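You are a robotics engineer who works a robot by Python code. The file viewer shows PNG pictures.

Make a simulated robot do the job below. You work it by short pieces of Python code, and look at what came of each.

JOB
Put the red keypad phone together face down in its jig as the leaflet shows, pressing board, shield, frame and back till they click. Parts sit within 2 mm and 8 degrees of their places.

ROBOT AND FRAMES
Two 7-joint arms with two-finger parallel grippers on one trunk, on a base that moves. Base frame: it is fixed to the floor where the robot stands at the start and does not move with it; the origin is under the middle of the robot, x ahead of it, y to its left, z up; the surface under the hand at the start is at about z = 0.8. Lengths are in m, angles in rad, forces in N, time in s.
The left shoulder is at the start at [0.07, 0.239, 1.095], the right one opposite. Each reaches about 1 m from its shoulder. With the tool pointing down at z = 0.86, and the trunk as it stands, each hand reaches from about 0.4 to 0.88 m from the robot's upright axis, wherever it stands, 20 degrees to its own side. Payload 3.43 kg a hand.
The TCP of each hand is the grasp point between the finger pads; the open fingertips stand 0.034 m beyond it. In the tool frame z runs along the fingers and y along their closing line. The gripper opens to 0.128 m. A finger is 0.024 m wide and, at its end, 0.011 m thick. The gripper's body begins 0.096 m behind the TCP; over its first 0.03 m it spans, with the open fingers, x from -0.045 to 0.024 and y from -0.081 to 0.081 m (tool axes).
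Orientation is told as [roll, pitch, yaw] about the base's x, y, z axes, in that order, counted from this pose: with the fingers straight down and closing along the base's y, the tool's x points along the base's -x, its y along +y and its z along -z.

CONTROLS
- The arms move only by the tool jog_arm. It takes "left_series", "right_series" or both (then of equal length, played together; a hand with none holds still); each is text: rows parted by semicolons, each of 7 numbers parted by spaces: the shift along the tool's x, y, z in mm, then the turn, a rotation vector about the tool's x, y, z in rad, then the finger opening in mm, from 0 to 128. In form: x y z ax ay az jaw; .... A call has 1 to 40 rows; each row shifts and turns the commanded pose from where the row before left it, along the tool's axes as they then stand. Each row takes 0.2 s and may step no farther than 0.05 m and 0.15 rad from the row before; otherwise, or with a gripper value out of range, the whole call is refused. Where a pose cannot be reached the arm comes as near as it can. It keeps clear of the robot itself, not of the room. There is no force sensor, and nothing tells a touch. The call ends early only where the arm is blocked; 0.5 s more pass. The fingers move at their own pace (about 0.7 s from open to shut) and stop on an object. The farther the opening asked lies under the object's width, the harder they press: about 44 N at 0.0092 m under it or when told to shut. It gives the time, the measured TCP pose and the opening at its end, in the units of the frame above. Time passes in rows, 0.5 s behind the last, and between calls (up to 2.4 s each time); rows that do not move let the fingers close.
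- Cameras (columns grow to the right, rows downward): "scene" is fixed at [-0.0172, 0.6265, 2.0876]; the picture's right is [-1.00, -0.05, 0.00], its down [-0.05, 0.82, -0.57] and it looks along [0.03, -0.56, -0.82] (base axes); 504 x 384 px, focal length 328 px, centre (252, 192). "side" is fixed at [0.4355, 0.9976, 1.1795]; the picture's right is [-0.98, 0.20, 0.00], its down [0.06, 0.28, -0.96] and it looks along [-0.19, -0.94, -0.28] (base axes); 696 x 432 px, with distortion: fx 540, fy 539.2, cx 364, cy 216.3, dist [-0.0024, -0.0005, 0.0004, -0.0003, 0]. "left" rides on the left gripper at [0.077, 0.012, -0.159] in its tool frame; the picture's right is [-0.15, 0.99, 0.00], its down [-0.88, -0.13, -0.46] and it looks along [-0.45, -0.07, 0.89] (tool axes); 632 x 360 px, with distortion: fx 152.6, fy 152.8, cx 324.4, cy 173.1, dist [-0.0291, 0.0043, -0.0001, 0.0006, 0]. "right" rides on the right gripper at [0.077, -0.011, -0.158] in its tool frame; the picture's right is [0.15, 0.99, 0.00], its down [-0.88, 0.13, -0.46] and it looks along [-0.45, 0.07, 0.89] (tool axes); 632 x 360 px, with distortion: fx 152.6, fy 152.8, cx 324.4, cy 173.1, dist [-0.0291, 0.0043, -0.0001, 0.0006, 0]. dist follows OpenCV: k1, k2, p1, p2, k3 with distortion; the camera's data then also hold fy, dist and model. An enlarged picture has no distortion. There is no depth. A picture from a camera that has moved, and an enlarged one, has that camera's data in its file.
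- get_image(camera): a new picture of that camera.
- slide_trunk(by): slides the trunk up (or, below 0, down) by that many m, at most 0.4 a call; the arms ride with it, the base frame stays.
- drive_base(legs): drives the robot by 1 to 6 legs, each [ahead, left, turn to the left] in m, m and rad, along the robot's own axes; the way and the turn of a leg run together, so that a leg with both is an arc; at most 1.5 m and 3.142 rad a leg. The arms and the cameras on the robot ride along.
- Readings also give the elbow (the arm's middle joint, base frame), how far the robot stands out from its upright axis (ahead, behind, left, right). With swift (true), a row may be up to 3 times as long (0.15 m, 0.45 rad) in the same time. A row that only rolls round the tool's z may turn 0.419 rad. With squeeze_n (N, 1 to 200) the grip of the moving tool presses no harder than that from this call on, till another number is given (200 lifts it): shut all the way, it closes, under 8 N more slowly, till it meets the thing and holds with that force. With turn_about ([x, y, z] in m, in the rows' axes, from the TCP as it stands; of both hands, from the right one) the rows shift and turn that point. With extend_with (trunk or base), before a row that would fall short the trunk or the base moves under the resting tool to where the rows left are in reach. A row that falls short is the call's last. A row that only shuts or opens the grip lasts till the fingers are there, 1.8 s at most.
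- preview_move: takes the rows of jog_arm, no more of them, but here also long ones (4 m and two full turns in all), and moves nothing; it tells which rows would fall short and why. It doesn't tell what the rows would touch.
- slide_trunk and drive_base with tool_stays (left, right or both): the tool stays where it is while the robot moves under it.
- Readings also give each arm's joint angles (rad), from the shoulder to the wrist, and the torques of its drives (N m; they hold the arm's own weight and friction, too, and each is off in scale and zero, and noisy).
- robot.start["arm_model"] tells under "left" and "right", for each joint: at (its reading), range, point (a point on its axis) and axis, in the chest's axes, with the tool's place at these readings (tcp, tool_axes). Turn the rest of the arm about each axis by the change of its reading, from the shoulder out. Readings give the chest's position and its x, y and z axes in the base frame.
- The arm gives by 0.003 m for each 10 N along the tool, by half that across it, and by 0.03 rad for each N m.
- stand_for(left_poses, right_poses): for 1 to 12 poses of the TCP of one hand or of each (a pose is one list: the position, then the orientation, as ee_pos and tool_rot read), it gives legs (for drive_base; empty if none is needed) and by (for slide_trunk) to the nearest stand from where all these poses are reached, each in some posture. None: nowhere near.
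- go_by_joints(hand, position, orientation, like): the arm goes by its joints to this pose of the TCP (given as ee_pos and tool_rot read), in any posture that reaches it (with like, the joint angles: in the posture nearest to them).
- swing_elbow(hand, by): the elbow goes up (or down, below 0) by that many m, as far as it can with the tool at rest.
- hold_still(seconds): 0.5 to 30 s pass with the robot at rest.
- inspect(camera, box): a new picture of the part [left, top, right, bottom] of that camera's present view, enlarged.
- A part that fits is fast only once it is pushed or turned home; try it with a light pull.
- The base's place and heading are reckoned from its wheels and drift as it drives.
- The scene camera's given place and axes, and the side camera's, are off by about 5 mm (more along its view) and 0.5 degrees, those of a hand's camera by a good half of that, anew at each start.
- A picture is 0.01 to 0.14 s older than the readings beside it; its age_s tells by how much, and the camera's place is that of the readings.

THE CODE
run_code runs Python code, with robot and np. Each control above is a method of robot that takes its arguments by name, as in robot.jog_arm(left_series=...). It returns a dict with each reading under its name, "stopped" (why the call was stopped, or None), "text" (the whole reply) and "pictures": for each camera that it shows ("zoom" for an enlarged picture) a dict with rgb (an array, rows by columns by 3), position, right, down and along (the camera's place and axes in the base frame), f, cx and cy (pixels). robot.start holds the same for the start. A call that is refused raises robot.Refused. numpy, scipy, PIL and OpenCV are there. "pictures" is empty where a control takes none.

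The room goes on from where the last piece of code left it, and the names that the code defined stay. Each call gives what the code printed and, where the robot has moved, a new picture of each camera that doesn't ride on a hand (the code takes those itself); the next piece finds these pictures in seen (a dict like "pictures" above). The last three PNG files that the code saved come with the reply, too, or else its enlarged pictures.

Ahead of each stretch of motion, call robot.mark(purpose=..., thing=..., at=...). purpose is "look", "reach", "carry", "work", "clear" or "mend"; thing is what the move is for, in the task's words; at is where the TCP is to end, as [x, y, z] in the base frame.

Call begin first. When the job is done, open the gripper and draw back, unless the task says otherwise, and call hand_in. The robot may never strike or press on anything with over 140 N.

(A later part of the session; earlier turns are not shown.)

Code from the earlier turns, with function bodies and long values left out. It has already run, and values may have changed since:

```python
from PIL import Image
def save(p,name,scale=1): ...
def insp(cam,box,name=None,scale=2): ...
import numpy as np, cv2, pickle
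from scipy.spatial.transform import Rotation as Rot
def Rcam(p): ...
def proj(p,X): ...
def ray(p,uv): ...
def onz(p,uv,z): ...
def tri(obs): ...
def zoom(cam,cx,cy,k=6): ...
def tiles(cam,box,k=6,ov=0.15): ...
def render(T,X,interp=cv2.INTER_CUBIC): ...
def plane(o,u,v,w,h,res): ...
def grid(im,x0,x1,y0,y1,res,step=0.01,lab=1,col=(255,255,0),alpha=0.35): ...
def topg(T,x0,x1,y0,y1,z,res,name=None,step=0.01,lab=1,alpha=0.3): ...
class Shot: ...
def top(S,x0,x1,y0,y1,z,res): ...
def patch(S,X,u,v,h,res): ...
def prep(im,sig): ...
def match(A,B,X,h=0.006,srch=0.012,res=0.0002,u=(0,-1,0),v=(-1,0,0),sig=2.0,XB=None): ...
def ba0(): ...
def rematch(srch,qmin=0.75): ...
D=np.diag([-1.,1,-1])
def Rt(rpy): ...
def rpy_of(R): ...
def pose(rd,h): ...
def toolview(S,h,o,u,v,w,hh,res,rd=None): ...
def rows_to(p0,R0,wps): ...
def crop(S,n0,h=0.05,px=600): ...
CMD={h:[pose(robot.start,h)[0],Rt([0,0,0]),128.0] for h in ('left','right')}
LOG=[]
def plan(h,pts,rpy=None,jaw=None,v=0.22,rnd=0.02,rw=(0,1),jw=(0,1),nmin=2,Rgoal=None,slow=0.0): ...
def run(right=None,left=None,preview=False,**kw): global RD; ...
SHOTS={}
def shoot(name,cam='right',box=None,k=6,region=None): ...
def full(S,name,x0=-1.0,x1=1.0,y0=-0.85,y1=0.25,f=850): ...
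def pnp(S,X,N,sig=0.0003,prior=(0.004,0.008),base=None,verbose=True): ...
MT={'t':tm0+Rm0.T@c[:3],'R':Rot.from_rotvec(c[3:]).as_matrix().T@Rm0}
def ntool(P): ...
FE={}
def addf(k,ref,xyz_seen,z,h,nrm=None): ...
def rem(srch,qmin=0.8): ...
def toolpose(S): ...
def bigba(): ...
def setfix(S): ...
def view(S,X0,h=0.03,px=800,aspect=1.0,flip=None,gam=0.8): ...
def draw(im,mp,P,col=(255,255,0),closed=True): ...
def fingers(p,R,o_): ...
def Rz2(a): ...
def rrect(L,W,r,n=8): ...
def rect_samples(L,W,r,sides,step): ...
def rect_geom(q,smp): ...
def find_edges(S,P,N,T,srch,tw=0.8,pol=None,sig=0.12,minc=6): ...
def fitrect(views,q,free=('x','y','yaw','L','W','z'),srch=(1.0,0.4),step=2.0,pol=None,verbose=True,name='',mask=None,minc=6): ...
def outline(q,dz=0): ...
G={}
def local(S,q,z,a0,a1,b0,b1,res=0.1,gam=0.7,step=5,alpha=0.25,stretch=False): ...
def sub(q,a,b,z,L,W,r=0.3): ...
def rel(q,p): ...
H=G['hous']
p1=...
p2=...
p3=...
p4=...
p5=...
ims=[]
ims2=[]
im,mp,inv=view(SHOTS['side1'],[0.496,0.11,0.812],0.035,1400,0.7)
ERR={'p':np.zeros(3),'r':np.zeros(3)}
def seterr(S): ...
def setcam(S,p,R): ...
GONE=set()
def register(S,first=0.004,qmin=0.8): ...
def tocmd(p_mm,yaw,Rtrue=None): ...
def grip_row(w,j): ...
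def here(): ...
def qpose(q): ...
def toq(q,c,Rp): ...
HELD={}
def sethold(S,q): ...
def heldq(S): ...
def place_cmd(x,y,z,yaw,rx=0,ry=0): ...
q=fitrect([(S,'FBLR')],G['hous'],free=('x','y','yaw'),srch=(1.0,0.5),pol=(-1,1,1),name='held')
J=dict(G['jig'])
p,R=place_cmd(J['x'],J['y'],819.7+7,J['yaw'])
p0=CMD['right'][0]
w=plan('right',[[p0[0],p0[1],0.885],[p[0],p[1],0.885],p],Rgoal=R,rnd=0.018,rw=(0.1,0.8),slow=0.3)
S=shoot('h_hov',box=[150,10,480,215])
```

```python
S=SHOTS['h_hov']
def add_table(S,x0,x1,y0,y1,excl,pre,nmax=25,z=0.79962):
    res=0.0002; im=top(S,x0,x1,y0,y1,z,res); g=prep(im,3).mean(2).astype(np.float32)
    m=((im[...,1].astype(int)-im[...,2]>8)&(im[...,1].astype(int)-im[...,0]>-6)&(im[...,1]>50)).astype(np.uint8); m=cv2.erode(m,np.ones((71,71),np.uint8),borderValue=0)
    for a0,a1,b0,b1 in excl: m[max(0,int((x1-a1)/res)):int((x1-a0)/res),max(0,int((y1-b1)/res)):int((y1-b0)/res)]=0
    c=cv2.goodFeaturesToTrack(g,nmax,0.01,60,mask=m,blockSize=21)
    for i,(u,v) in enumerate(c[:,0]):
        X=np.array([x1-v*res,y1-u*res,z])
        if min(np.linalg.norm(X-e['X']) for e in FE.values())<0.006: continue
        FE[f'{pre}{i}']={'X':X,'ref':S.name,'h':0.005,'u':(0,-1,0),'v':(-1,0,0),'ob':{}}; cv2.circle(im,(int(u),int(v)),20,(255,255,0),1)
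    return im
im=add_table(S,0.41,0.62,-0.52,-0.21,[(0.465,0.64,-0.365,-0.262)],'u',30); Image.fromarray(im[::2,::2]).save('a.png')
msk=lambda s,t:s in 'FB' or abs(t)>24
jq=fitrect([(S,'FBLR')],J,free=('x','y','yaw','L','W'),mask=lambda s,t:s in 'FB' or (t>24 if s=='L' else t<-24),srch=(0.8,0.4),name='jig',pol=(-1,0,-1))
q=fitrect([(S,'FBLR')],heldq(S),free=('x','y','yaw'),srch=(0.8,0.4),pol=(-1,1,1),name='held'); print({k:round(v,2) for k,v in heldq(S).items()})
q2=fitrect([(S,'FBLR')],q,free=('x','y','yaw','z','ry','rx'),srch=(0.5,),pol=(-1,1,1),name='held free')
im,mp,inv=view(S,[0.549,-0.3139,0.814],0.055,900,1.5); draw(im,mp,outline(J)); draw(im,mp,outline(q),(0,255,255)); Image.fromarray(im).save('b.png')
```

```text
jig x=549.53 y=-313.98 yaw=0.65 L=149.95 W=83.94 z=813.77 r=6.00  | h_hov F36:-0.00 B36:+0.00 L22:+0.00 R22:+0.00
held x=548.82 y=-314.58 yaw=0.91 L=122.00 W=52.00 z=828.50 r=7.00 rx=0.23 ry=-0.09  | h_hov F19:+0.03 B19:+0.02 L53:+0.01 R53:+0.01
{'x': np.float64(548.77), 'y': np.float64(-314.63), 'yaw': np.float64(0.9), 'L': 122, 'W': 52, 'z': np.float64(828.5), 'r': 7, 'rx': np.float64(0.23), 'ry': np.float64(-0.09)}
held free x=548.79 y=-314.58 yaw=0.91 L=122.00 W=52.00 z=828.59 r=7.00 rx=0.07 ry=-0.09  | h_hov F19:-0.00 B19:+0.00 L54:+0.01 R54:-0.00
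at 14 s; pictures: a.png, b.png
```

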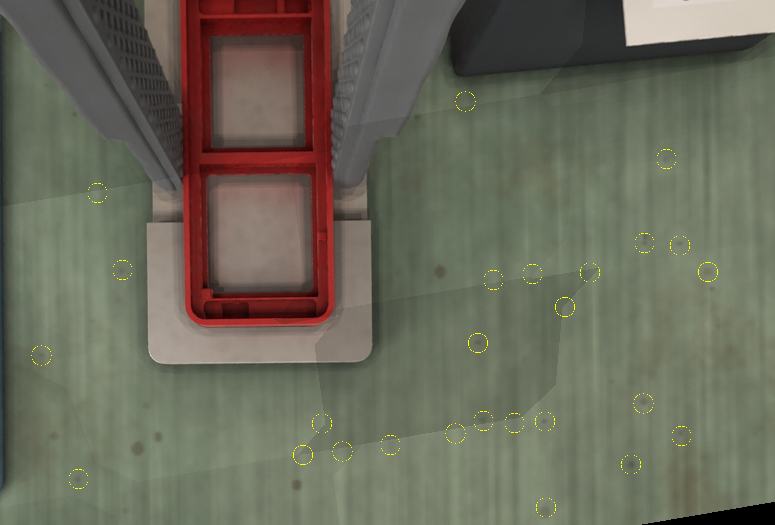

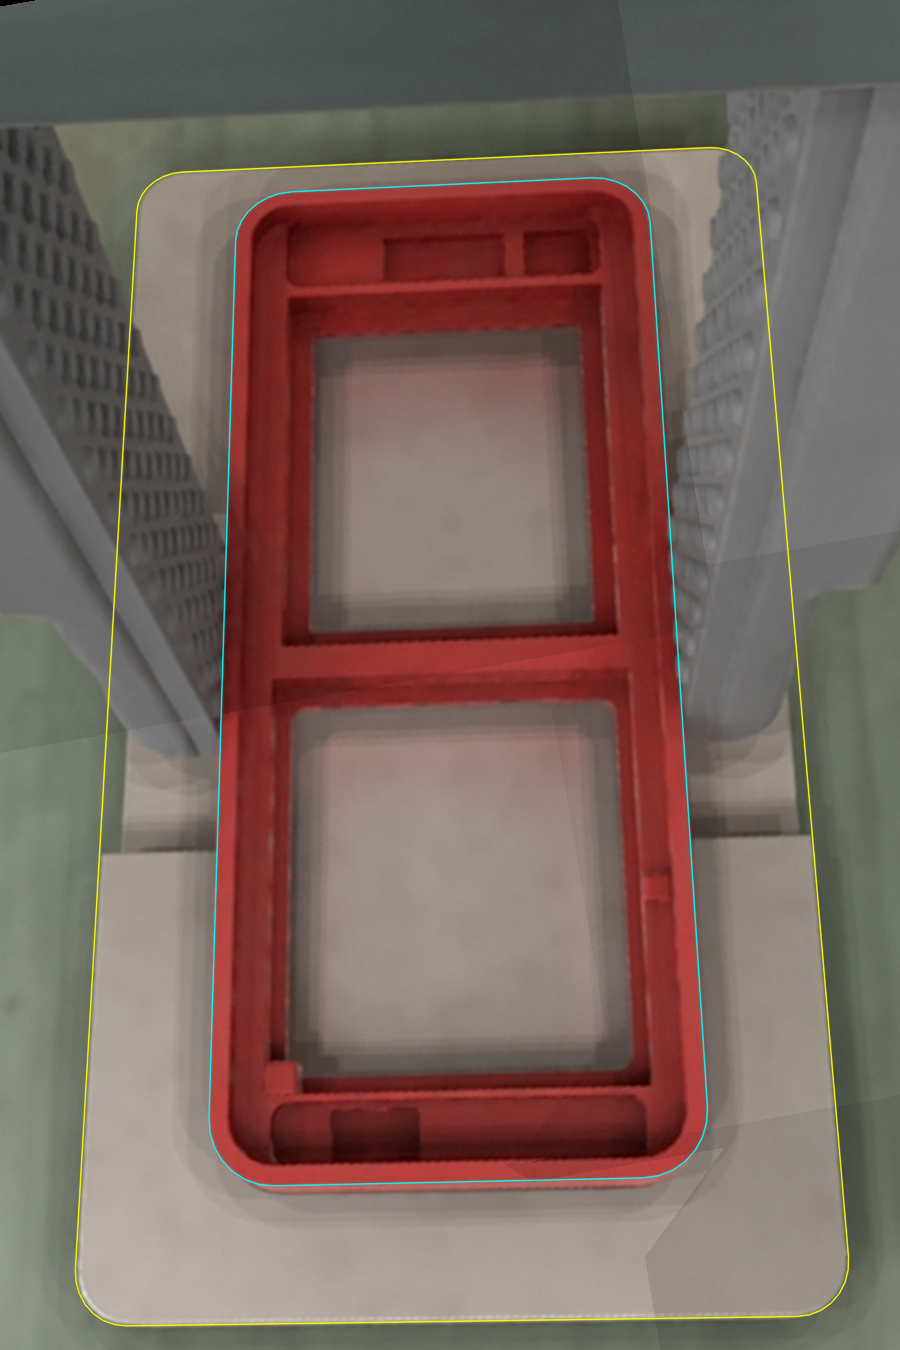

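```python
def gains(S):
    T=S.T; n=len(T); A=[];b=[]
    for i in range(n):
        for j in range(i):
            bx=[]
            for p in (T[i],T[j]):
                Hh,Ww=p['rgb'].shape[:2]; bx.append([-p['cx']/p['f'],-p['cy']/p['f'],(Ww-p['cx'])/p['f'],(Hh-p['cy'])/p['f']])
            l,t=max(bx[0][0],bx[1][0]),max(bx[0][1],bx[1][1]); r_,b_=min(bx[0][2],bx[1][2]),min(bx[0][3],bx[1][3])
            if (r_-l)*T[i]['f']<10 or (b_-t)*T[i]['f']<10: continue
            m=[p['rgb'][int(t*p['f']+p['cy']+1):int(b_*p['f']+p['cy']),int(l*p['f']+p['cx']+1):int(r_*p['f']+p['cx'])].reshape(-1,3).mean(0) for p in (T[i],T[j])]
            row=np.zeros(n); row[i]=1; row[j]=-1; A.append(row); b.append(np.log(m[1]/m[0]))
    if not A: S.g=np.ones((n,3)); return
    S.g=np.exp(np.linalg.lstsq(np.vstack([A,np.eye(n)*0.01]),np.vstack([b,np.zeros((n,3))]),rcond=None)[0])
def rn(s,N):
    if not hasattr(s,'g') or len(s.g)!=len(s.T): gains(s)
    out=np.zeros(N.shape[:2]+(3,),np.float32); ws=np.zeros(N.shape[:2],np.float32); N=N.astype(np.float32)
    lo=N.reshape(-1,2).min(0); hi=N.reshape(-1,2).max(0)
    for p,g in zip(s.T,s.g):
        H,W=p['rgb'].shape[:2]
        if hi[0]*p['f']+p['cx']<0 or lo[0]*p['f']+p['cx']>W or hi[1]*p['f']+p['cy']<0 or lo[1]*p['f']+p['cy']>H: continue
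        u=N[...,0]*p['f']+p['cx']; v=N[...,1]*p['f']+p['cy']
        m=np.clip(np.minimum(u,W-u)-1,0,60)*np.clip(np.minimum(v,H-v)-1,0,40)
        if not m.any(): continue
        im=cv2.remap(p['rgb'],(u-0.5).astype(np.float32),(v-0.5).astype(np.float32),cv2.INTER_CUBIC,borderMode=cv2.BORDER_REPLICATE)
        out+=im*g.astype(np.float32)*m[...,None]; ws+=m
    return np.clip(out/np.maximum(ws,1e-6)[...,None]+0.5,0,255).astype(np.uint8)
Shot.rn=rn
for k in [k for k in FE if k[0]=='u']: del FE[k]
S=SHOTS['h_hov']
im=add_table(S,0.41,0.62,-0.52,-0.21,[(0.465,0.64,-0.365,-0.262),(0.54,0.64,-0.39,-0.24)],'u',22); Image.fromarray(im[::2,::2]).save('a.png')
J.update(x=549.54,y=-313.96,yaw=0.66,L=150,W=84,z=813.8)
sethold(S,q2)
p,R=place_cmd(J['x'],J['y'],813.8+8.5+1.5,J['yaw'])
r=run(right=plan('right',[p],Rgoal=R,nmin=2))
S=shoot('h_hov2',box=[190,20,450,215]); register(S,0.0025)
q=fitrect([(S,'FBLR')],heldq(S),free=('x','y','yaw','z','ry'),srch=(0.8,0.4),pol=(-1,1,1),name='held'); print(rel(J,q))
```

```text
in hand [ 0.67 -0.06 25.66] [-0.29  0.3  -0.12]
t=14.3 n=2 cmd [ 552.24 -313.88  846.66] read-cmd [-0.94  0.18  0.64] rot [ 1.9 -0.3 -0.1] open 51.0 stopped None
h_hov2 n 21 median 0.045 bad []
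h_hov2 tool [ 550.48 -313.75  848.78] rpy deg [ 0.35 -0.33  0.55] err [-1.76  0.13  2.12] [ 3.9 -3.  -0.5]
held x=549.92 y=-313.69 yaw=0.56 L=122.00 W=52.00 z=823.31 r=7.00 rx=0.06 ry=0.20  | h_hov2 F19:-0.01 B19:-0.00 L54:+0.01 R52:-0.01
[  0.39   0.27   9.51  -0.1  122.    52.  ]
at 14 s; pictures: scene, side, a.png
```

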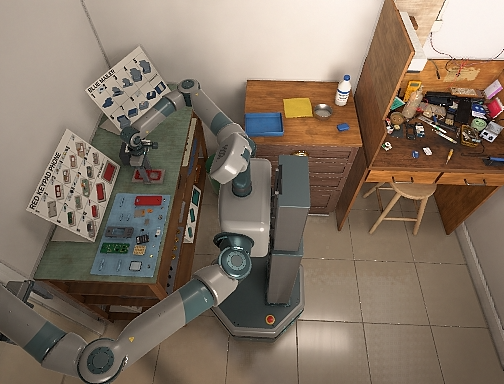

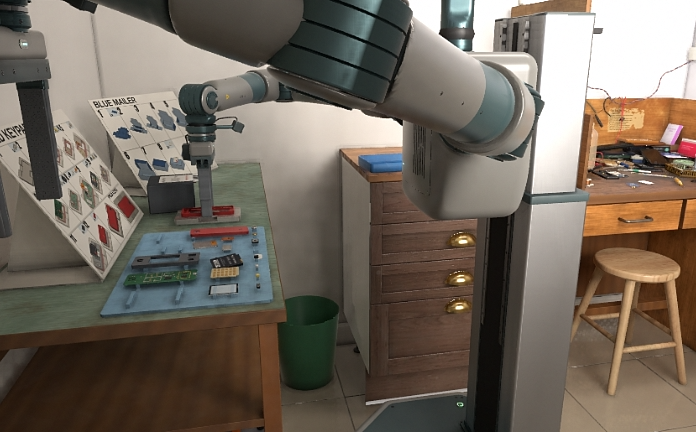

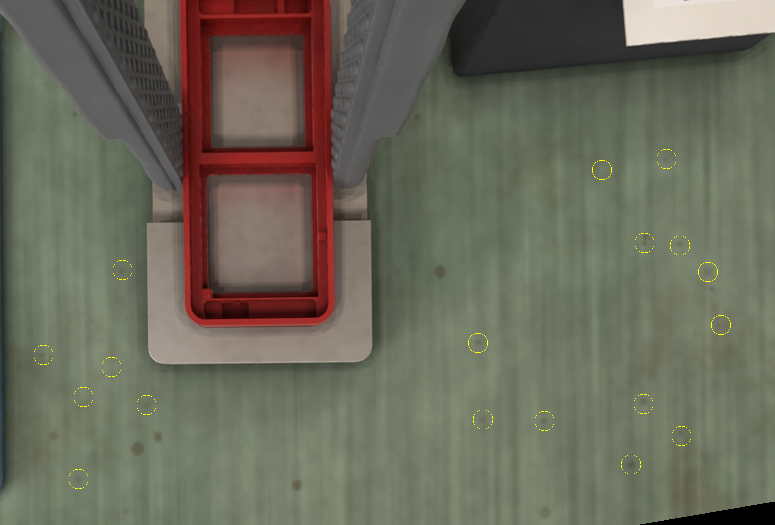

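```python
S=shoot('h_hov2b',box=[190,20,450,215]); register(S,0.0015); print(robot.get_image(camera='right')['text'][:300])
p,R=place_cmd(J['x'],J['y'],813.8+8.5+0.6,J['yaw'])
r=run(right=plan('right',[p],Rgoal=R,nmin=1))
S=shoot('h_hov3',box=[190,20,450,215]); register(S,0.0015)
q=fitrect([(S,'FBLR')],heldq(S),free=('x','y','yaw','z','ry'),srch=(0.8,0.4),pol=(-1,1,1),name='held'); print(rel(J,q))
for c in LOG[-4:]: print(c[3]['right_joint angles'],c[3]['right_joint torques'],c[3]['chest position'],c[3]['trunk travel left (down, up)'])
```

```text
h_hov2b n 21 median 0.055 bad []
h_hov2b tool [ 550.49 -313.76  848.79] rpy deg [ 0.35 -0.32  0.54] err [-1.75  0.12  2.13] [ 4.1 -2.9 -0.6]
taken
t=15.0 n=1 cmd [ 551.83 -314.14  846.44] read-cmd [-0.53  0.44  0.96] rot [ 5.  -0.6  2.8] open 51.0 stopped None
h_hov3 n 22 median 0.051 bad []
h_hov3 tool [ 550.69 -313.75  848.44] rpy deg [ 0.35 -0.36  0.73] err [-1.14  0.38  2.  ] [ 5.1 -3.9 -1.6]
held x=550.16 y=-313.67 yaw=0.71 L=122.00 W=52.00 z=822.85 r=7.00 rx=0.06 ry=0.02  | h_hov3 F19:-0.01 B19:-0.00 L54:+0.01 R52:+0.01
[  0.62   0.28   9.05   0.05 122.    52.  ]
[1.611, -0.077, -1.669, 1.286, -1.51, 1.48, -1.791] [28.4, 0.48, 9.13, -0.57, 0.11, 0.15, -0.02] [0.0045, 0.003, 1.0968] [-0.575, 0.365]
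[1.665, 0.988, -1.696, 1.983, -1.548, 1.497, -2.168] [21.54, -1.53, 9.56, 0.39, 0.03, 0.02, -0.01] [0.0036, 0.0009, 1.0925] [-0.575, 0.365]
[1.655, 0.983, -1.698, 1.977, -1.555, 1.491, -2.159] [21.22, -0.83, 9.42, 0.09, -0.05, -0.07, 0.08] [0.0036, 0.0009, 1.0925] [-0.575, 0.365]
[1.655, 0.983, -1.698, 1.977, -1.555, 1.491, -2.168] [21.49, -1.0, 9.78, -0.41, 0.07, 0.08, 0.0] [0.0036, 0.0009, 1.0925] [-0.575, 0.365]
at 15 s; pictures: scene, side, 238_zoom.png, 239_zoom.png, 240_zoom.png
```

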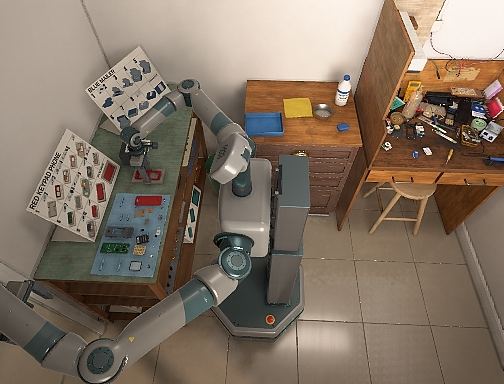

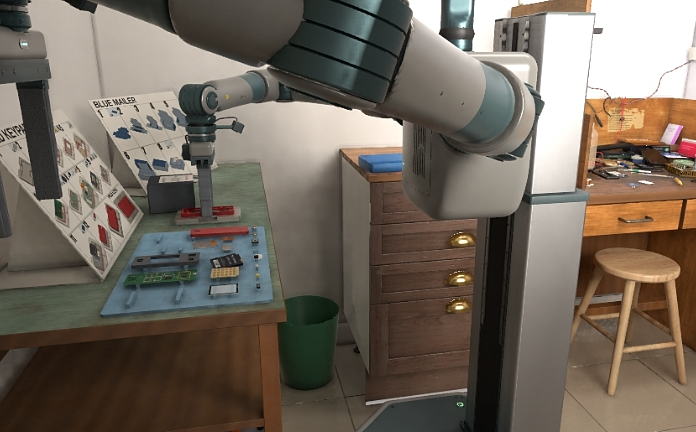

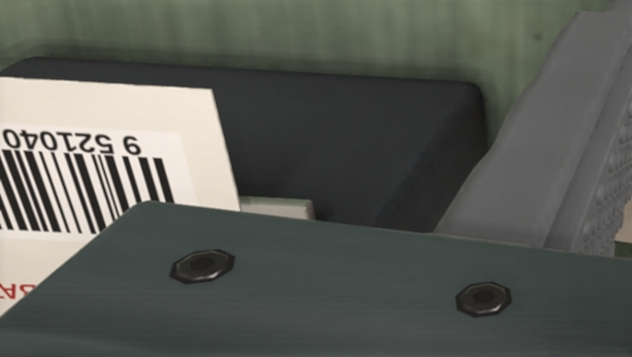

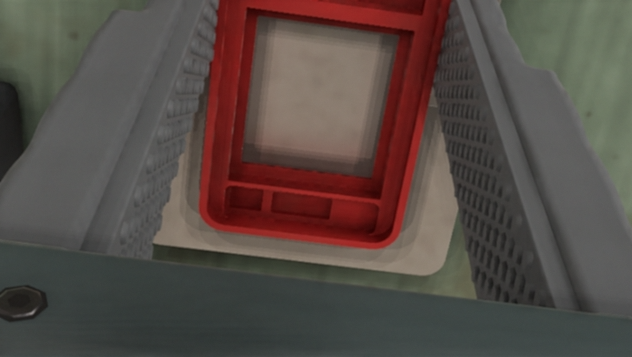

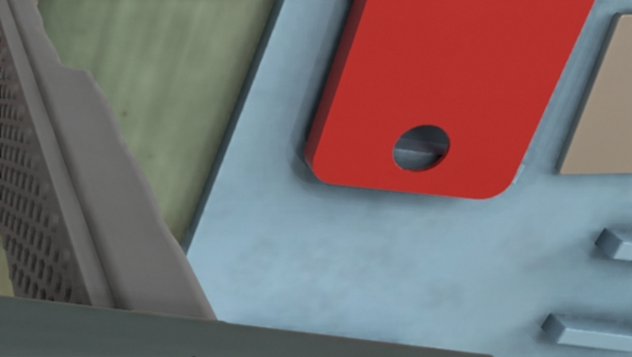

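```python
def noimg():
    Image.new('RGB',(8,8)).save('_.png')
for i in range(2):
    RD=robot.hold_still(seconds=0.7); print(RD['t'],RD['right_ee_pos'],RD['right_joint angles'],RD['right_joint torques'])
    S=shoot(f'h_hov4{i}',box=[190,20,450,215]); register(S,0.0015)
noimg()
```

```text
15.7 [0.5513, -0.3137, 0.8473] [1.655, 0.983, -1.698, 1.976, -1.555, 1.491, -2.168] [21.98, -0.46, 9.35, -0.17, 0.03, 0.0, 0.03]
h_hov40 n 22 median 0.057 bad []
h_hov40 tool [ 550.66 -313.74  848.47] rpy deg [ 0.35 -0.32  1.02] err [-1.17  0.4   2.03] [ 5.2 -3.1  3.5]
16.4 [0.5513, -0.3137, 0.8474] [1.655, 0.983, -1.698, 1.976, -1.555, 1.491, -2.168] [21.85, -0.13, 9.6, -0.3, 0.07, 0.02, -0.01]
h_hov41 n 22 median 0.064 bad ['u21']
h_hov41 tool [ 550.68 -313.74  848.48] rpy deg [ 0.35 -0.31  1.02] err [-1.15  0.4   2.05] [ 5.2 -3.   3.5]
at 16 s; pictures: scene, side, _.png
```

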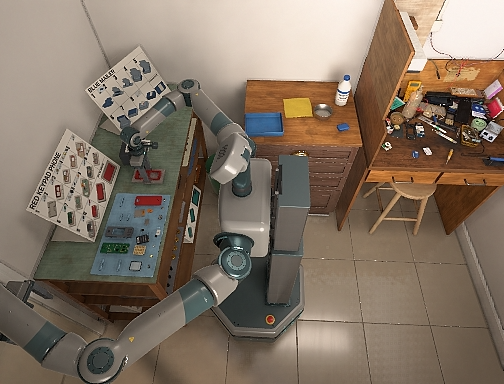

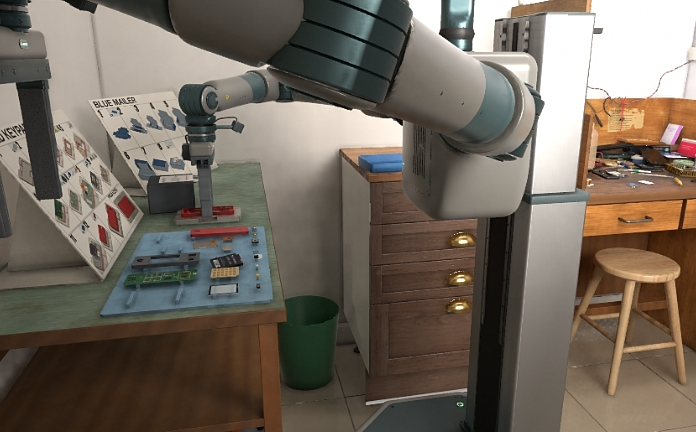

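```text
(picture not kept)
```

```python
def nudge(dp=(0,0,0),dyaw=0,drx=0,dry=0,hold=1,n=1,jaw=None,**kw):
    p,R,j=CMD['right']; w=[]
    for i in range(1,n+1):
        a=i/n; w.append((p+np.array(dp)*a/1000,Rot.from_rotvec(np.radians([drx,dry,dyaw])*a).as_matrix()@R,j if jaw is None else jaw))
    return run(right=w+[w[-1]]*hold,**kw)
r=nudge((-0.6,-0.28,0.0),dyaw=-0.15,hold=2)
S=shoot('h_hov5',box=[190,20,450,215]); register(S,0.0015)
q=fitrect([(S,'FBLR')],heldq(S),free=('x','y','yaw','z','ry'),srch=(0.8,0.4),pol=(-1,1,1),name='held'); print(rel(J,q))
print(RD['right_joint angles'],RD['right_joint torques']); noimg()
```

```text
t=17.0 n=3 cmd [ 551.23 -314.42  846.44] read-cmd [-1.53 -0.18  2.36] rot [ 5.  -0.6  5.4] open 51.0 stopped None
h_hov5 n 22 median 0.048 bad []
h_hov5 tool [ 549.66 -313.76  848.54] rpy deg [ 0.34 -0.33  1.01] err [-1.57  0.66  2.1 ] [ 4.9 -3.3  6. ]
held x=548.36 y=-313.73 yaw=0.83 L=122.00 W=52.00 z=823.11 r=7.00 rx=0.05 ry=-0.76  | h_hov5 F19:-0.01 B19:-0.01 L54:+0.01 R53:+0.00
[ -1.18   0.24   9.31   0.17 122.    52.  ]
[1.655, 0.984, -1.698, 1.979, -1.555, 1.491, -2.166] [21.72, 0.21, 9.46, 0.1, 0.02, 0.07, -0.01]
at 17 s; pictures: scene, side, _.png
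```

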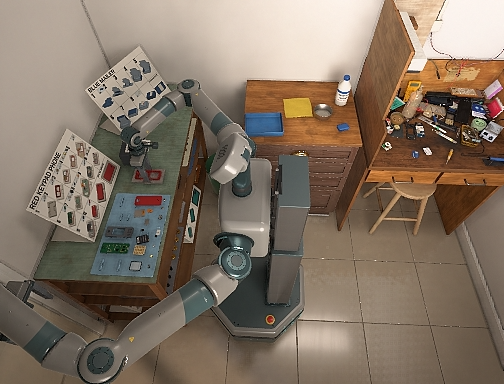

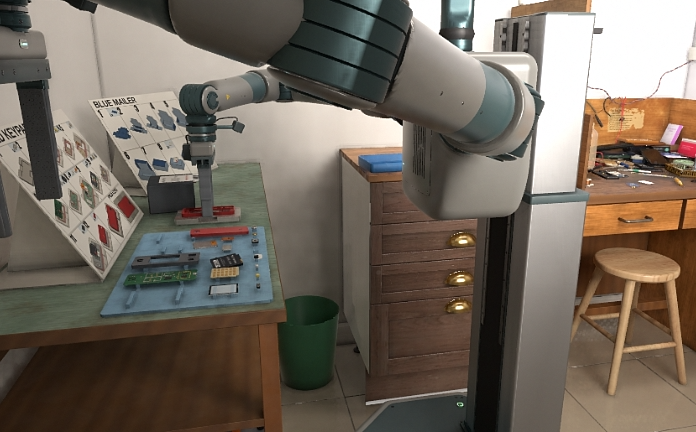

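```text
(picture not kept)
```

```python
def slip(A,B,pts,h=0.004):
    """shift (mm, part frame) of points of the held part between shots A and B, the hand's own motion taken out"""
    pa,Ra=toolpose(A); out=[]
    Bt=Shot(B.cam,B.T); Bt.g=getattr(B,'g',None) if hasattr(B,'g') else np.ones((len(B.T),3)); Bt.R,Bt.t=A.R,A.t
    Rp=Ra@HELD['R']; c=pa+Ra@HELD['c']
    for P in pts:
        X=c+Rp@np.array(P)/1000; Y,q=match(A,Bt,X,h,0.0015,0.0001,-Rp[:,1],-Rp[:,0],sig=2)
        out.append(np.r_[(Rp.T@(Y-X))[:2]*1000,q] if Y is not None else [np.nan]*3)
    return np.round(out,2).tolist()
pts=[(-51,18,-3.4),(48,-10,-3.4),(-2,18,-3.4),(-2,-18,-3.4)]
for nm in ('h_hov','h_hov2','h_hov3','h_hov5'): print(nm,slip(SHOTS['h_grip'],SHOTS[nm],pts))
for i in range(3):
    RD=robot.hold_still(seconds=1.0); print(RD['t'],RD['right_joint angles'],RD['right_joint torques'])
    S=shoot(f'h_hov6{i}',box=[190,20,450,215]); register(S,0.0015)
noimg()
```

```text
h_hov [[0.08, 0.13, 0.93], [0.03, 0.04, 0.97], [0.08, 0.14, 0.95], [0.01, 0.09, 0.94]]
h_hov2 [[0.03, 0.12, 0.91], [0.0, 0.09, 0.97], [0.01, 0.14, 0.93], [-0.06, 0.1, 0.93]]
h_hov3 [[0.03, 0.11, 0.91], [0.01, 0.08, 0.97], [0.01, 0.15, 0.93], [-0.06, 0.1, 0.92]]
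h_hov5 [[0.03, 0.12, 0.91], [0.0, 0.1, 0.97], [0.01, 0.14, 0.93], [-0.07, 0.09, 0.93]]
18.0 [1.655, 0.984, -1.698, 1.979, -1.555, 1.491, -2.166] [22.09, -0.52, 9.87, 0.02, 0.01, 0.01, 0.04]
h_hov60 n 21 median 0.040 bad []
h_hov60 tool [ 549.61 -313.8   848.53] rpy deg [ 0.34 -0.31  1.01] err [-1.62  0.62  2.1 ] [ 4.9 -3.   6. ]
19.0 [1.655, 0.984, -1.698, 1.979, -1.555, 1.491, -2.166] [21.57, -0.35, 9.35, -0.16, 0.04, -0.02, 0.03]
h_hov61 n 22 median 0.047 bad []
h_hov61 tool [ 549.59 -313.76  848.56] rpy deg [ 0.34 -0.33  1.02] err [-1.64  0.66  2.12] [ 4.9 -3.3  6.1]
20.0 [1.655, 0.984, -1.698, 1.979, -1.555, 1.491, -2.166] [21.93, -0.47, 9.59, -0.14, 0.0, 0.01, 0.01]
h_hov62 n 22 median 0.050 bad []
h_hov62 tool [ 549.59 -313.78  848.56] rpy deg [ 0.35 -0.33  1.02] err [-1.64  0.64  2.13] [ 5.  -3.3  6.1]
at 20 s; pictures: scene, side, _.png
```

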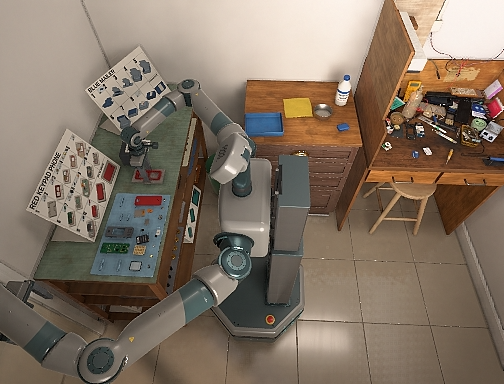

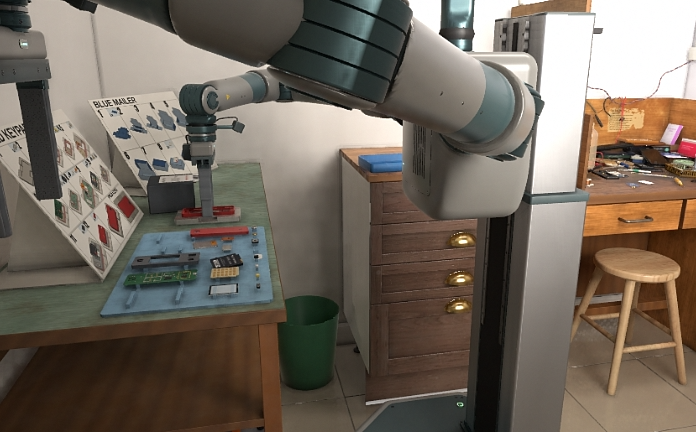

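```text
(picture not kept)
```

```python
AM=robot.start['arm_model']['right']
def fk(q):
    q0=np.array(AM['at']); Rr=np.eye(3); tt=np.zeros(3); ax=[];pt=[]
    for i in range(7):
        a=Rr@np.array(AM['axis'][i]); a/=np.linalg.norm(a); c=Rr@np.array(AM['point'][i])+tt; ax.append(a); pt.append(c)
        Ri=Rot.from_rotvec(a*(q[i]-q0[i])).as_matrix(); Rr=Ri@Rr; tt=Ri@(tt-c)+c
    p=Rr@np.array(AM['tcp'])+tt; R=Rr@np.array(AM['tool_axes']).T
    Jc=np.array([np.r_[np.cross(a,p-c),a] for a,c in zip(ax,pt)]).T
    return p,R,Jc
q=np.array(RD['right_joint angles']); p,R,Jc=fk(q); print(p+RD['chest position']); print(np.round(Jc,3))
nul=np.linalg.svd(Jc)[2][-1]; print('null',nul)
seq=['h_hov','h_hov2','h_hov41','h_hov62']
Ji=np.linalg.pinv(Jc)
for a,b in zip(seq,seq[1:]):
    A,B=SHOTS[a],SHOTS[b]; pa,Ra=toolpose(A); pb,Rb=toolpose(B)
    dx=np.r_[pb-pa,Rot.from_matrix(Rb@Ra.T).as_rotvec()]; dc=np.r_[B.cmd[0]-A.cmd[0],Rot.from_matrix(B.cmd[1]@A.cmd[1].T).as_rotvec()]
    dr=np.array(B.rd['right_joint angles'])-A.rd['right_joint angles']
    da=Ji@dx; da+=nul*(nul@(dr-da))
    print(b,'\n cmd',np.round(Ji@dc*1000,1),'\n act',np.round(da*1000,1),'\n rd ',np.round(dr*1000,1))
for nm in ['v1','v2','v3','h_grip']+seq:
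    S=SHOTS[nm]; pa,Ra=toolpose(S); Jn=fk(np.array(S.rd['right_joint angles']))[2]
    e=np.r_[pa-S.cmd[0]-np.array([-1.6,0.5,1.8])/1000,Rot.from_matrix(Ra@S.cmd[1].T).as_rotvec()]
    print(nm,np.round(np.linalg.pinv(Jn)@e*1000,1),S.rd['right_joint angles'])
```

```text
[ 0.5466 -0.3124  0.8544]
[[ 0.239 -0.074  0.203 -0.282 -0.197 -0.129 -0.   ]
 [ 0.    -0.455  0.155  0.218  0.129 -0.198  0.   ]
 [ 0.478 -0.006  0.357 -0.011 -0.002 -0.002 -0.   ]
 [ 0.     0.088  0.552  0.018  0.546 -0.837  0.013]
 [-1.    -0.001 -0.833  0.071  0.835  0.547  0.004]
 [ 0.001 -0.996  0.05   0.997 -0.069 -0.009 -1.   ]]
null [ 0.5436 -0.0384 -0.7305  0.0001  0.1687 -0.3754 -0.0059]
h_hov2 
 cmd [-7.3 -3.8 -3.8 -3.5 -6.6 -5.8  4.9] 
 act [-10.2  -4.3  -2.   -4.6  -7.9  -6.7   8.5] 
 rd  [-10.  -5.  -2.  -6.  -7.  -6.   9.]
h_hov41 
 cmd [-0.1  0.5 -0.5  1.1 -0.7  0.6 -3.5] 
 act [-0.5 -0.3 -0.2 -0.9 -0.1 -0.5 -8.8] 
 rd  [ 0.  0.  0. -1.  0.  0. -9.]
h_hov62 
 cmd [ 0.1  1.4 -0.1  1.9 -0.2  0.1  3.1] 
 act [ 0.3  1.8 -0.   3.9 -0.5  0.2  2.2] 
 rd  [0. 1. 0. 3. 0. 0. 2.]
v1 [ 0.9 -2.2  0.2 -1.9  1.1  0.9  0.7] [1.826, 0.627, -1.545, 2.011, -1.311, 1.641, -1.745]
v2 [-1.  -1.2 -0.6 -3.5  1.   1.  -2.5] [1.724, 0.222, -1.616, 1.688, -1.424, 1.541, -1.679]
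v3 [ 0.8 -4.  -1.2 -4.6  1.9  4.6 -0.4] [1.669, -0.08, -1.634, 1.285, -1.459, 1.532, -1.782]
h_grip [-0.  -1.3 -2.8  0.9 -3.6 -0.7  2.3] [1.611, -0.077, -1.669, 1.286, -1.51, 1.48, -1.791]
h_hov [ 1.1  4.4  1.6  3.2  0.6 -1.6 -4.7] [1.665, 0.988, -1.696, 1.983, -1.548, 1.497, -2.168]
h_hov2 [-0.3  3.8  1.4  2.2 -0.3 -3.6 -1. ] [1.655, 0.983, -1.698, 1.977, -1.555, 1.491, -2.159]
h_hov41 [-0.8  3.   1.8  0.1  0.3 -4.6 -6.3] [1.655, 0.983, -1.698, 1.976, -1.555, 1.491, -2.168]
h_hov62 [-0.6  3.3  1.8  2.1 -0.  -4.6 -7.2] [1.655, 0.984, -1.698, 1.979, -1.555, 1.491, -2.166]
at 20 s; pictures: none, as the robot has not moved
```

```python
sethold(SHOTS['h_hov'],dict(x=548.82,y=-314.58,yaw=0.91,L=122,W=52,z=828.52,r=7,rx=0.1,ry=-0.09))
def off(S,T):
    q=heldq(S); c=Rz2(np.radians(T['yaw'])).T@[q['x']-T['x'],q['y']-T['y'],0]
    print('   offset a %.2f b %.2f z %.2f yaw %.2f tilt %.2f %.2f'%(c[0],c[1],q['z'],q['yaw']-T['yaw'],q['rx'],q['ry'])); return np.array([q['x']-T['x'],q['y']-T['y'],q['z'],q['yaw']-T['yaw']])
e=off(S,J)
for i in range(3):
    r=nudge((-0.7*e[0],-0.8*e[1],0),dyaw=-0.7*e[3],hold=2)
    S=shoot(f'h_hov7{i}',box=[190,20,450,215]); register(S,0.0015); e=off(S,J)
    if abs(e[0])<0.2 and abs(e[1])+abs(e[3])*1.0<0.3: break
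noimg()
```

```text
in hand [ 0.64 -0.07 25.73] [-0.26  0.31 -0.12]
   offset a -0.44 b 0.26 z 822.83 yaw 0.24 tilt 0.09 -0.02
t=20.7 n=3 cmd [ 551.54 -314.63  846.44] read-cmd [-0.74  1.33  2.56] rot [ 6.   0.4 -0.7] open 51.0 stopped None
h_hov70 n 21 median 0.054 bad []
h_hov70 tool [ 550.49 -313.75  848.62] rpy deg [ 0.36 -0.25  0.51] err [-1.05  0.88  2.18] [ 5.2 -2.   0.3]
   offset a 0.42 b 0.30 z 822.89 yaw -0.26 tilt 0.10 0.06
t=21.4 n=3 cmd [ 551.25 -314.87  846.44] read-cmd [-0.45  0.97  2.26] rot [ 6.   0.4 -4. ] open 51.0 stopped None
h_hov71 n 21 median 0.051 bad []
h_hov71 tool [ 549.53 -313.74  848.6 ] rpy deg [ 0.34 -0.25  0.52] err [-1.72  1.13  2.17] [ 4.9 -1.9 -2.9]
   offset a -0.54 b 0.31 z 822.87 yaw -0.26 tilt 0.08 0.06
t=22.1 n=3 cmd [ 551.63 -315.11  846.44] read-cmd [-0.53  1.71  1.66] rot [5.  0.5 3.9] open 51.0 stopped None
h_hov72 n 22 median 0.057 bad []
h_hov72 tool [ 550.37 -313.74  848.7 ] rpy deg [ 0.33 -0.2   1.  ] err [-1.26  1.37  2.27] [ 4.8 -1.   2.3]
   offset a 0.28 b 0.29 z 822.97 yaw 0.22 tilt 0.08 0.11
at 22 s; pictures: scene, side, _.png
```

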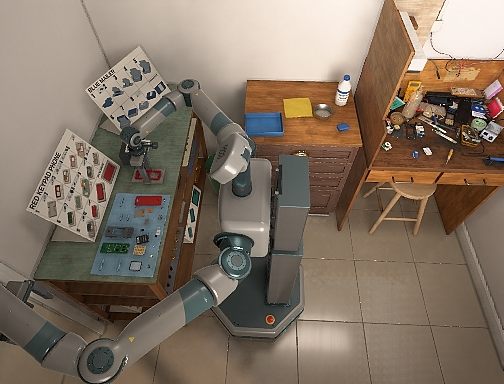

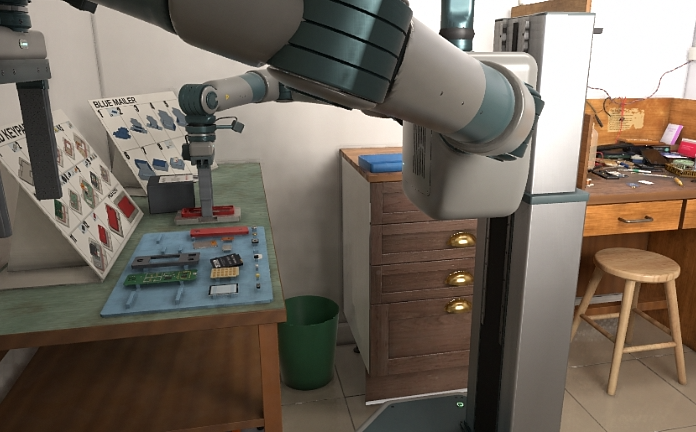

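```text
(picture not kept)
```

```python
for nm in ['v1','v2','v3','h_grip','h_hov','h_hov2','h_hov41','h_hov62','h_hov70','h_hov71','h_hov72']:
    S=SHOTS[nm]; pa,Ra=toolpose(S)
    print(nm,'cmd',np.round(S.cmd[0]*1000,2),np.round(np.degrees(rpy_of(S.cmd[1])),3),'act',np.round(pa*1000,2),np.round(np.degrees(rpy_of(Ra)),2),S.rd['right_joint angles'],S.rd['right_joint torques'][:4],S.rd['right_tool_rot'])
Sd=shoot('sd_h','side',[165,185,255,235]); setfix(Sd)
im,mp,inv=view(Sd,[0.549,-0.314,0.815],0.08,1700,0.4); q=heldq(SHOTS['h_hov72']); draw(im,mp,outline(q)); Image.fromarray(im).save('a.png')
```

```text
v1 cmd [ 520. -140.  980.] [0. 0. 0.] act [ 518.58 -138.8   982.38] [-0.04  0.02 -0.02] [1.826, 0.627, -1.545, 2.011, -1.311, 1.641, -1.745] [24.98, -0.13, 9.41, -2.11] [-0.002, 0.0, 0.001]
v2 cmd [565.  30. 915.] [0. 0. 0.] act [563.85  30.56 916.23] [-0.07  0.12  0.  ] [1.724, 0.222, -1.616, 1.688, -1.424, 1.541, -1.679] [27.79, 1.05, 9.41, -0.93] [-0.002, 0.002, 0.001]
v3 cmd [602. 149. 885.] [0. 0. 0.] act [599.95 149.89 886.84] [-0.3   0.09 -0.02] [1.669, -0.08, -1.634, 1.285, -1.459, 1.532, -1.782] [29.45, 1.47, 9.29, -0.82] [-0.005, 0.004, 0.001]
h_grip cmd [604.75 148.31 844.66] [ 0.301 -0.092  0.511] act [603.31 148.78 845.45] [ 0.13 -0.31  0.51] [1.611, -0.077, -1.669, 1.286, -1.51, 1.48, -1.791] [28.4, 0.48, 9.13, -0.57] [0.0, -0.003, 0.009]
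h_hov cmd [ 551.45 -314.53  851.45] [ 0.191 -0.249  0.824] act [ 549.29 -314.66  854.25] [ 0.36 -0.4   1.03] [1.665, 0.988, -1.696, 1.983, -1.548, 1.497, -2.168] [21.54, -1.53, 9.56, 0.39] [0.005, -0.007, 0.017]
h_hov2 cmd [ 552.24 -313.88  846.66] [ 0.122 -0.155  0.578] act [ 550.48 -313.75  848.78] [ 0.35 -0.33  0.55] [1.655, 0.983, -1.698, 1.977, -1.555, 1.491, -2.159] [21.22, -0.83, 9.42, 0.09] [0.004, -0.003, 0.01]
h_hov41 cmd [ 551.83 -314.14  846.44] [ 0.059 -0.136  0.817] act [ 550.68 -313.74  848.48] [ 0.35 -0.31  1.02] [1.655, 0.983, -1.698, 1.976, -1.555, 1.491, -2.168] [21.85, -0.13, 9.6, -0.3] [0.006, -0.003, 0.017]
h_hov62 cmd [ 551.23 -314.42  846.44] [ 0.059 -0.136  0.667] act [ 549.59 -313.78  848.56] [ 0.35 -0.33  1.02] [1.655, 0.984, -1.698, 1.979, -1.555, 1.491, -2.166] [21.93, -0.47, 9.59, -0.14] [0.006, -0.003, 0.017]
h_hov70 cmd [ 551.54 -314.63  846.44] [ 0.059 -0.136  0.5  ] act [ 550.49 -313.75  848.62] [ 0.36 -0.25  0.51] [1.653, 0.983, -1.698, 1.976, -1.553, 1.492, -2.159] [21.28, -0.74, 9.63, -0.16] [0.007, -0.002, 0.008]
h_hov71 cmd [ 551.25 -314.87  846.44] [ 0.059 -0.136  0.686] act [ 549.53 -313.74  848.6 ] [ 0.34 -0.25  0.52] [1.653, 0.984, -1.698, 1.979, -1.555, 1.492, -2.157] [21.98, 0.14, 9.76, 0.1] [0.007, -0.002, 0.008]
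h_hov72 cmd [ 551.63 -315.11  846.44] [ 0.059 -0.136  0.866] act [ 550.37 -313.74  848.7 ] [ 0.33 -0.2   1.  ] [1.653, 0.983, -1.696, 1.976, -1.553, 1.494, -2.169] [21.24, -0.84, 9.62, -0.09] [0.006, -0.002, 0.019]
at 22 s; pictures: a.png
```

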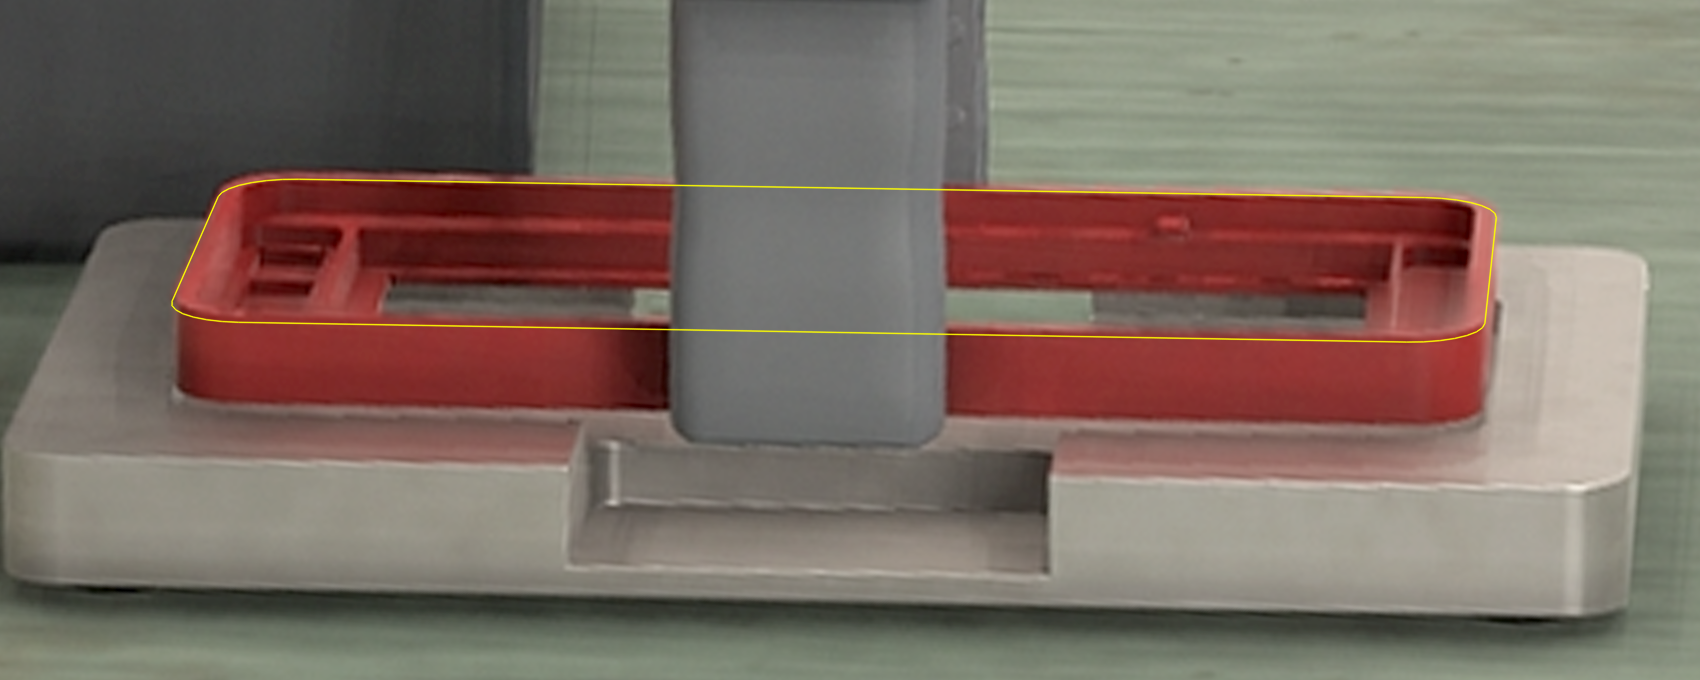

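```python
def chk(nm,T,box=[190,20,450,215]):
    global S
    S=shoot(nm,box=box); register(S,0.0025); print('   cmd rpy',np.round(np.degrees(rpy_of(S.cmd[1])),3),RD['right_joint angles']); return off(S,T)
r=nudge(drx=-0.5,hold=2); e=chk('h8',J); noimg()
```

```text
t=22.8 n=3 cmd [ 551.63 -315.11  846.44] read-cmd [-2.13  0.91  2.06] rot [4.7 2.3 2.9] open 51.0 stopped None
h8 n 21 median 0.066 bad []
h8 tool [ 550.39 -313.98  848.69] rpy deg [-0.13 -0.15  1.03] err [-1.24  1.13  2.26] [ 5.5 -0.2  2.9]
   cmd rpy [-0.441 -0.128  0.867] [1.655, 0.979, -1.698, 1.976, -1.557, 1.499, -2.166]
   offset a 0.27 b -0.15 z 822.96 yaw 0.25 tilt -0.39 0.16
at 23 s; pictures: scene, side, _.png
```

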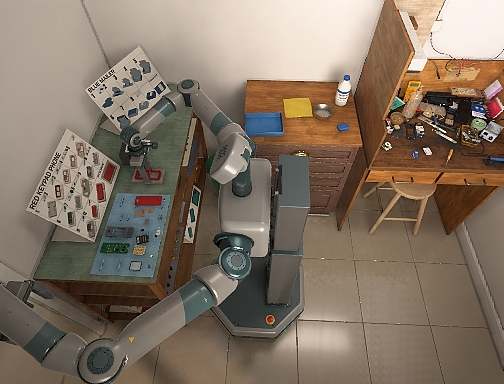

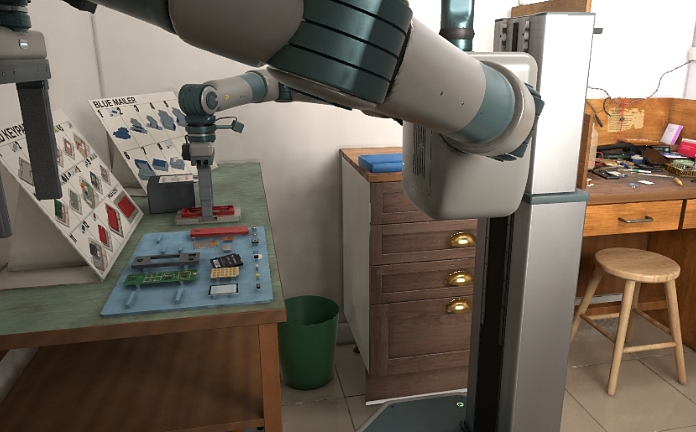

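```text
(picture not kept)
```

```python
r=nudge((0,0,-2.0),n=2,hold=1); e=chk('h9',J)
print(slip(SHOTS['h_hov'],S,pts))
jq=fitrect([(S,'FBLR')],J,free=('x','y','yaw'),mask=lambda s,t:s in 'FB' or (t>24 if s=='L' else t<-24),srch=(0.8,0.4),name='jig',pol=(-1,0,-1))
def sideview(nm,X0,h=0.08,asp=0.4,px=1700,fn='a.png'):
    Sd=shoot(nm,'side',region=[np.array(X0)+[sx*h,0,sz*h*asp] for sx in(-1.05,1.05) for sz in (-1.1,1.1)]); setfix(Sd)
    im,mp,inv=view(Sd,X0,h,px,asp); Image.fromarray(im).save(fn); return Sd,im,mp,inv
sideview('sd',[0.549,-0.314,0.815]);
```

```text
t=23.5 n=3 cmd [ 551.63 -315.11  844.44] read-cmd [-1.03  0.91  2.26] rot [2.7 2.3 2.9] open 51.0 stopped None
h9 n 21 median 0.056 bad []
h9 tool [ 550.31 -314.52  847.75] rpy deg [-0.14 -0.16  1.02] err [-1.32  0.59  3.31] [ 5.2 -0.4  2.7]
   cmd rpy [-0.441 -0.128  0.867] [1.653, 0.979, -1.7, 1.976, -1.559, 1.497, -2.166]
   offset a 0.19 b -0.70 z 822.02 yaw 0.24 tilt -0.40 0.15
[[-0.04, -0.0, 0.97], [-0.03, 0.08, 0.97], [-0.08, -0.01, 0.98], [-0.08, -0.01, 0.98]]
jig x=549.62 y=-314.02 yaw=0.66 L=150.00 W=84.00 z=813.80 r=6.00  | h9 F36:-0.02 B36:-0.02 L22:-0.02 R22:-0.02
at 24 s; pictures: scene, side, a.png
```

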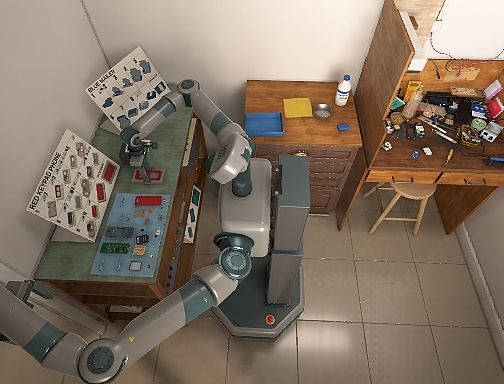

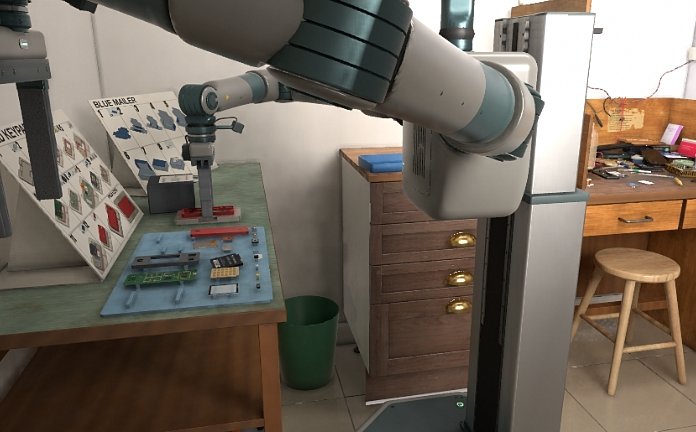

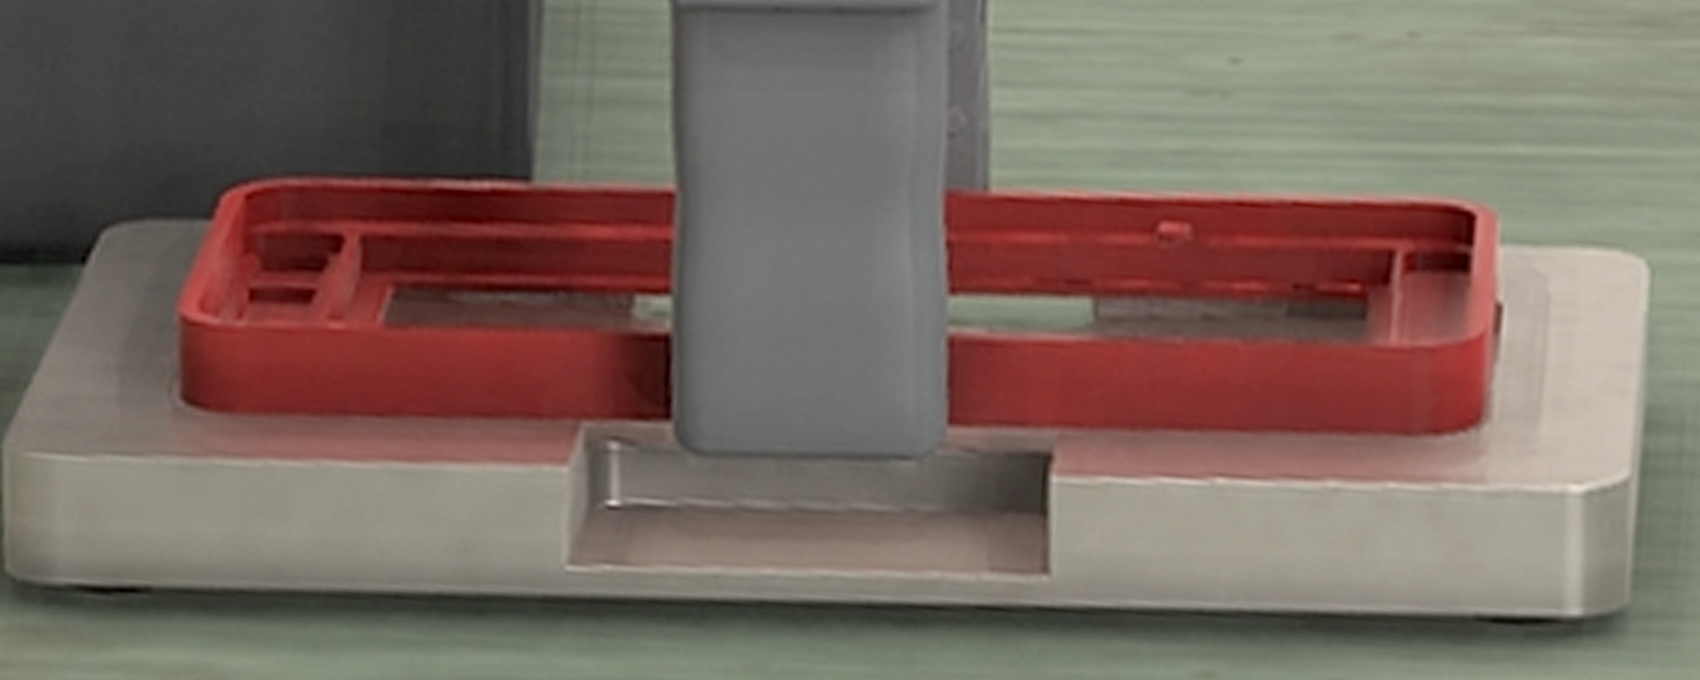

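```python
r=nudge((0.2,0.5,0),dyaw=0.08,hold=2); e=chk('h10',J); noimg()
```

```text
t=24.2 n=3 cmd [ 551.83 -314.61  844.44] read-cmd [-1.23  0.51  2.06] rot [2.7 2.3 1.5] open 51.0 stopped None
h10 n 21 median 0.051 bad []
h10 tool [ 550.28 -314.35  847.33] rpy deg [-0.17 -0.1   1.01] err [-1.54  0.26  2.89] [4.7 0.5 1.1]
   cmd rpy [-0.441 -0.128  0.947] [1.653, 0.979, -1.7, 1.976, -1.559, 1.499, -2.166]
   offset a 0.14 b -0.55 z 821.60 yaw 0.23 tilt -0.43 0.21
at 24 s; pictures: scene, side, _.png
```

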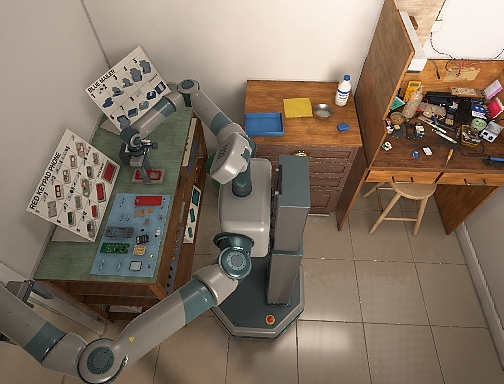

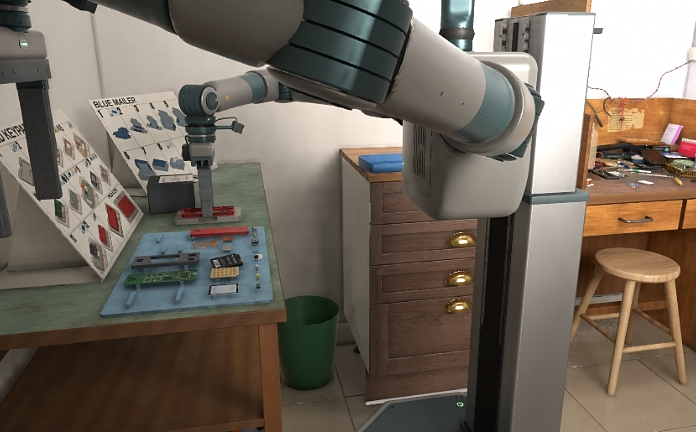

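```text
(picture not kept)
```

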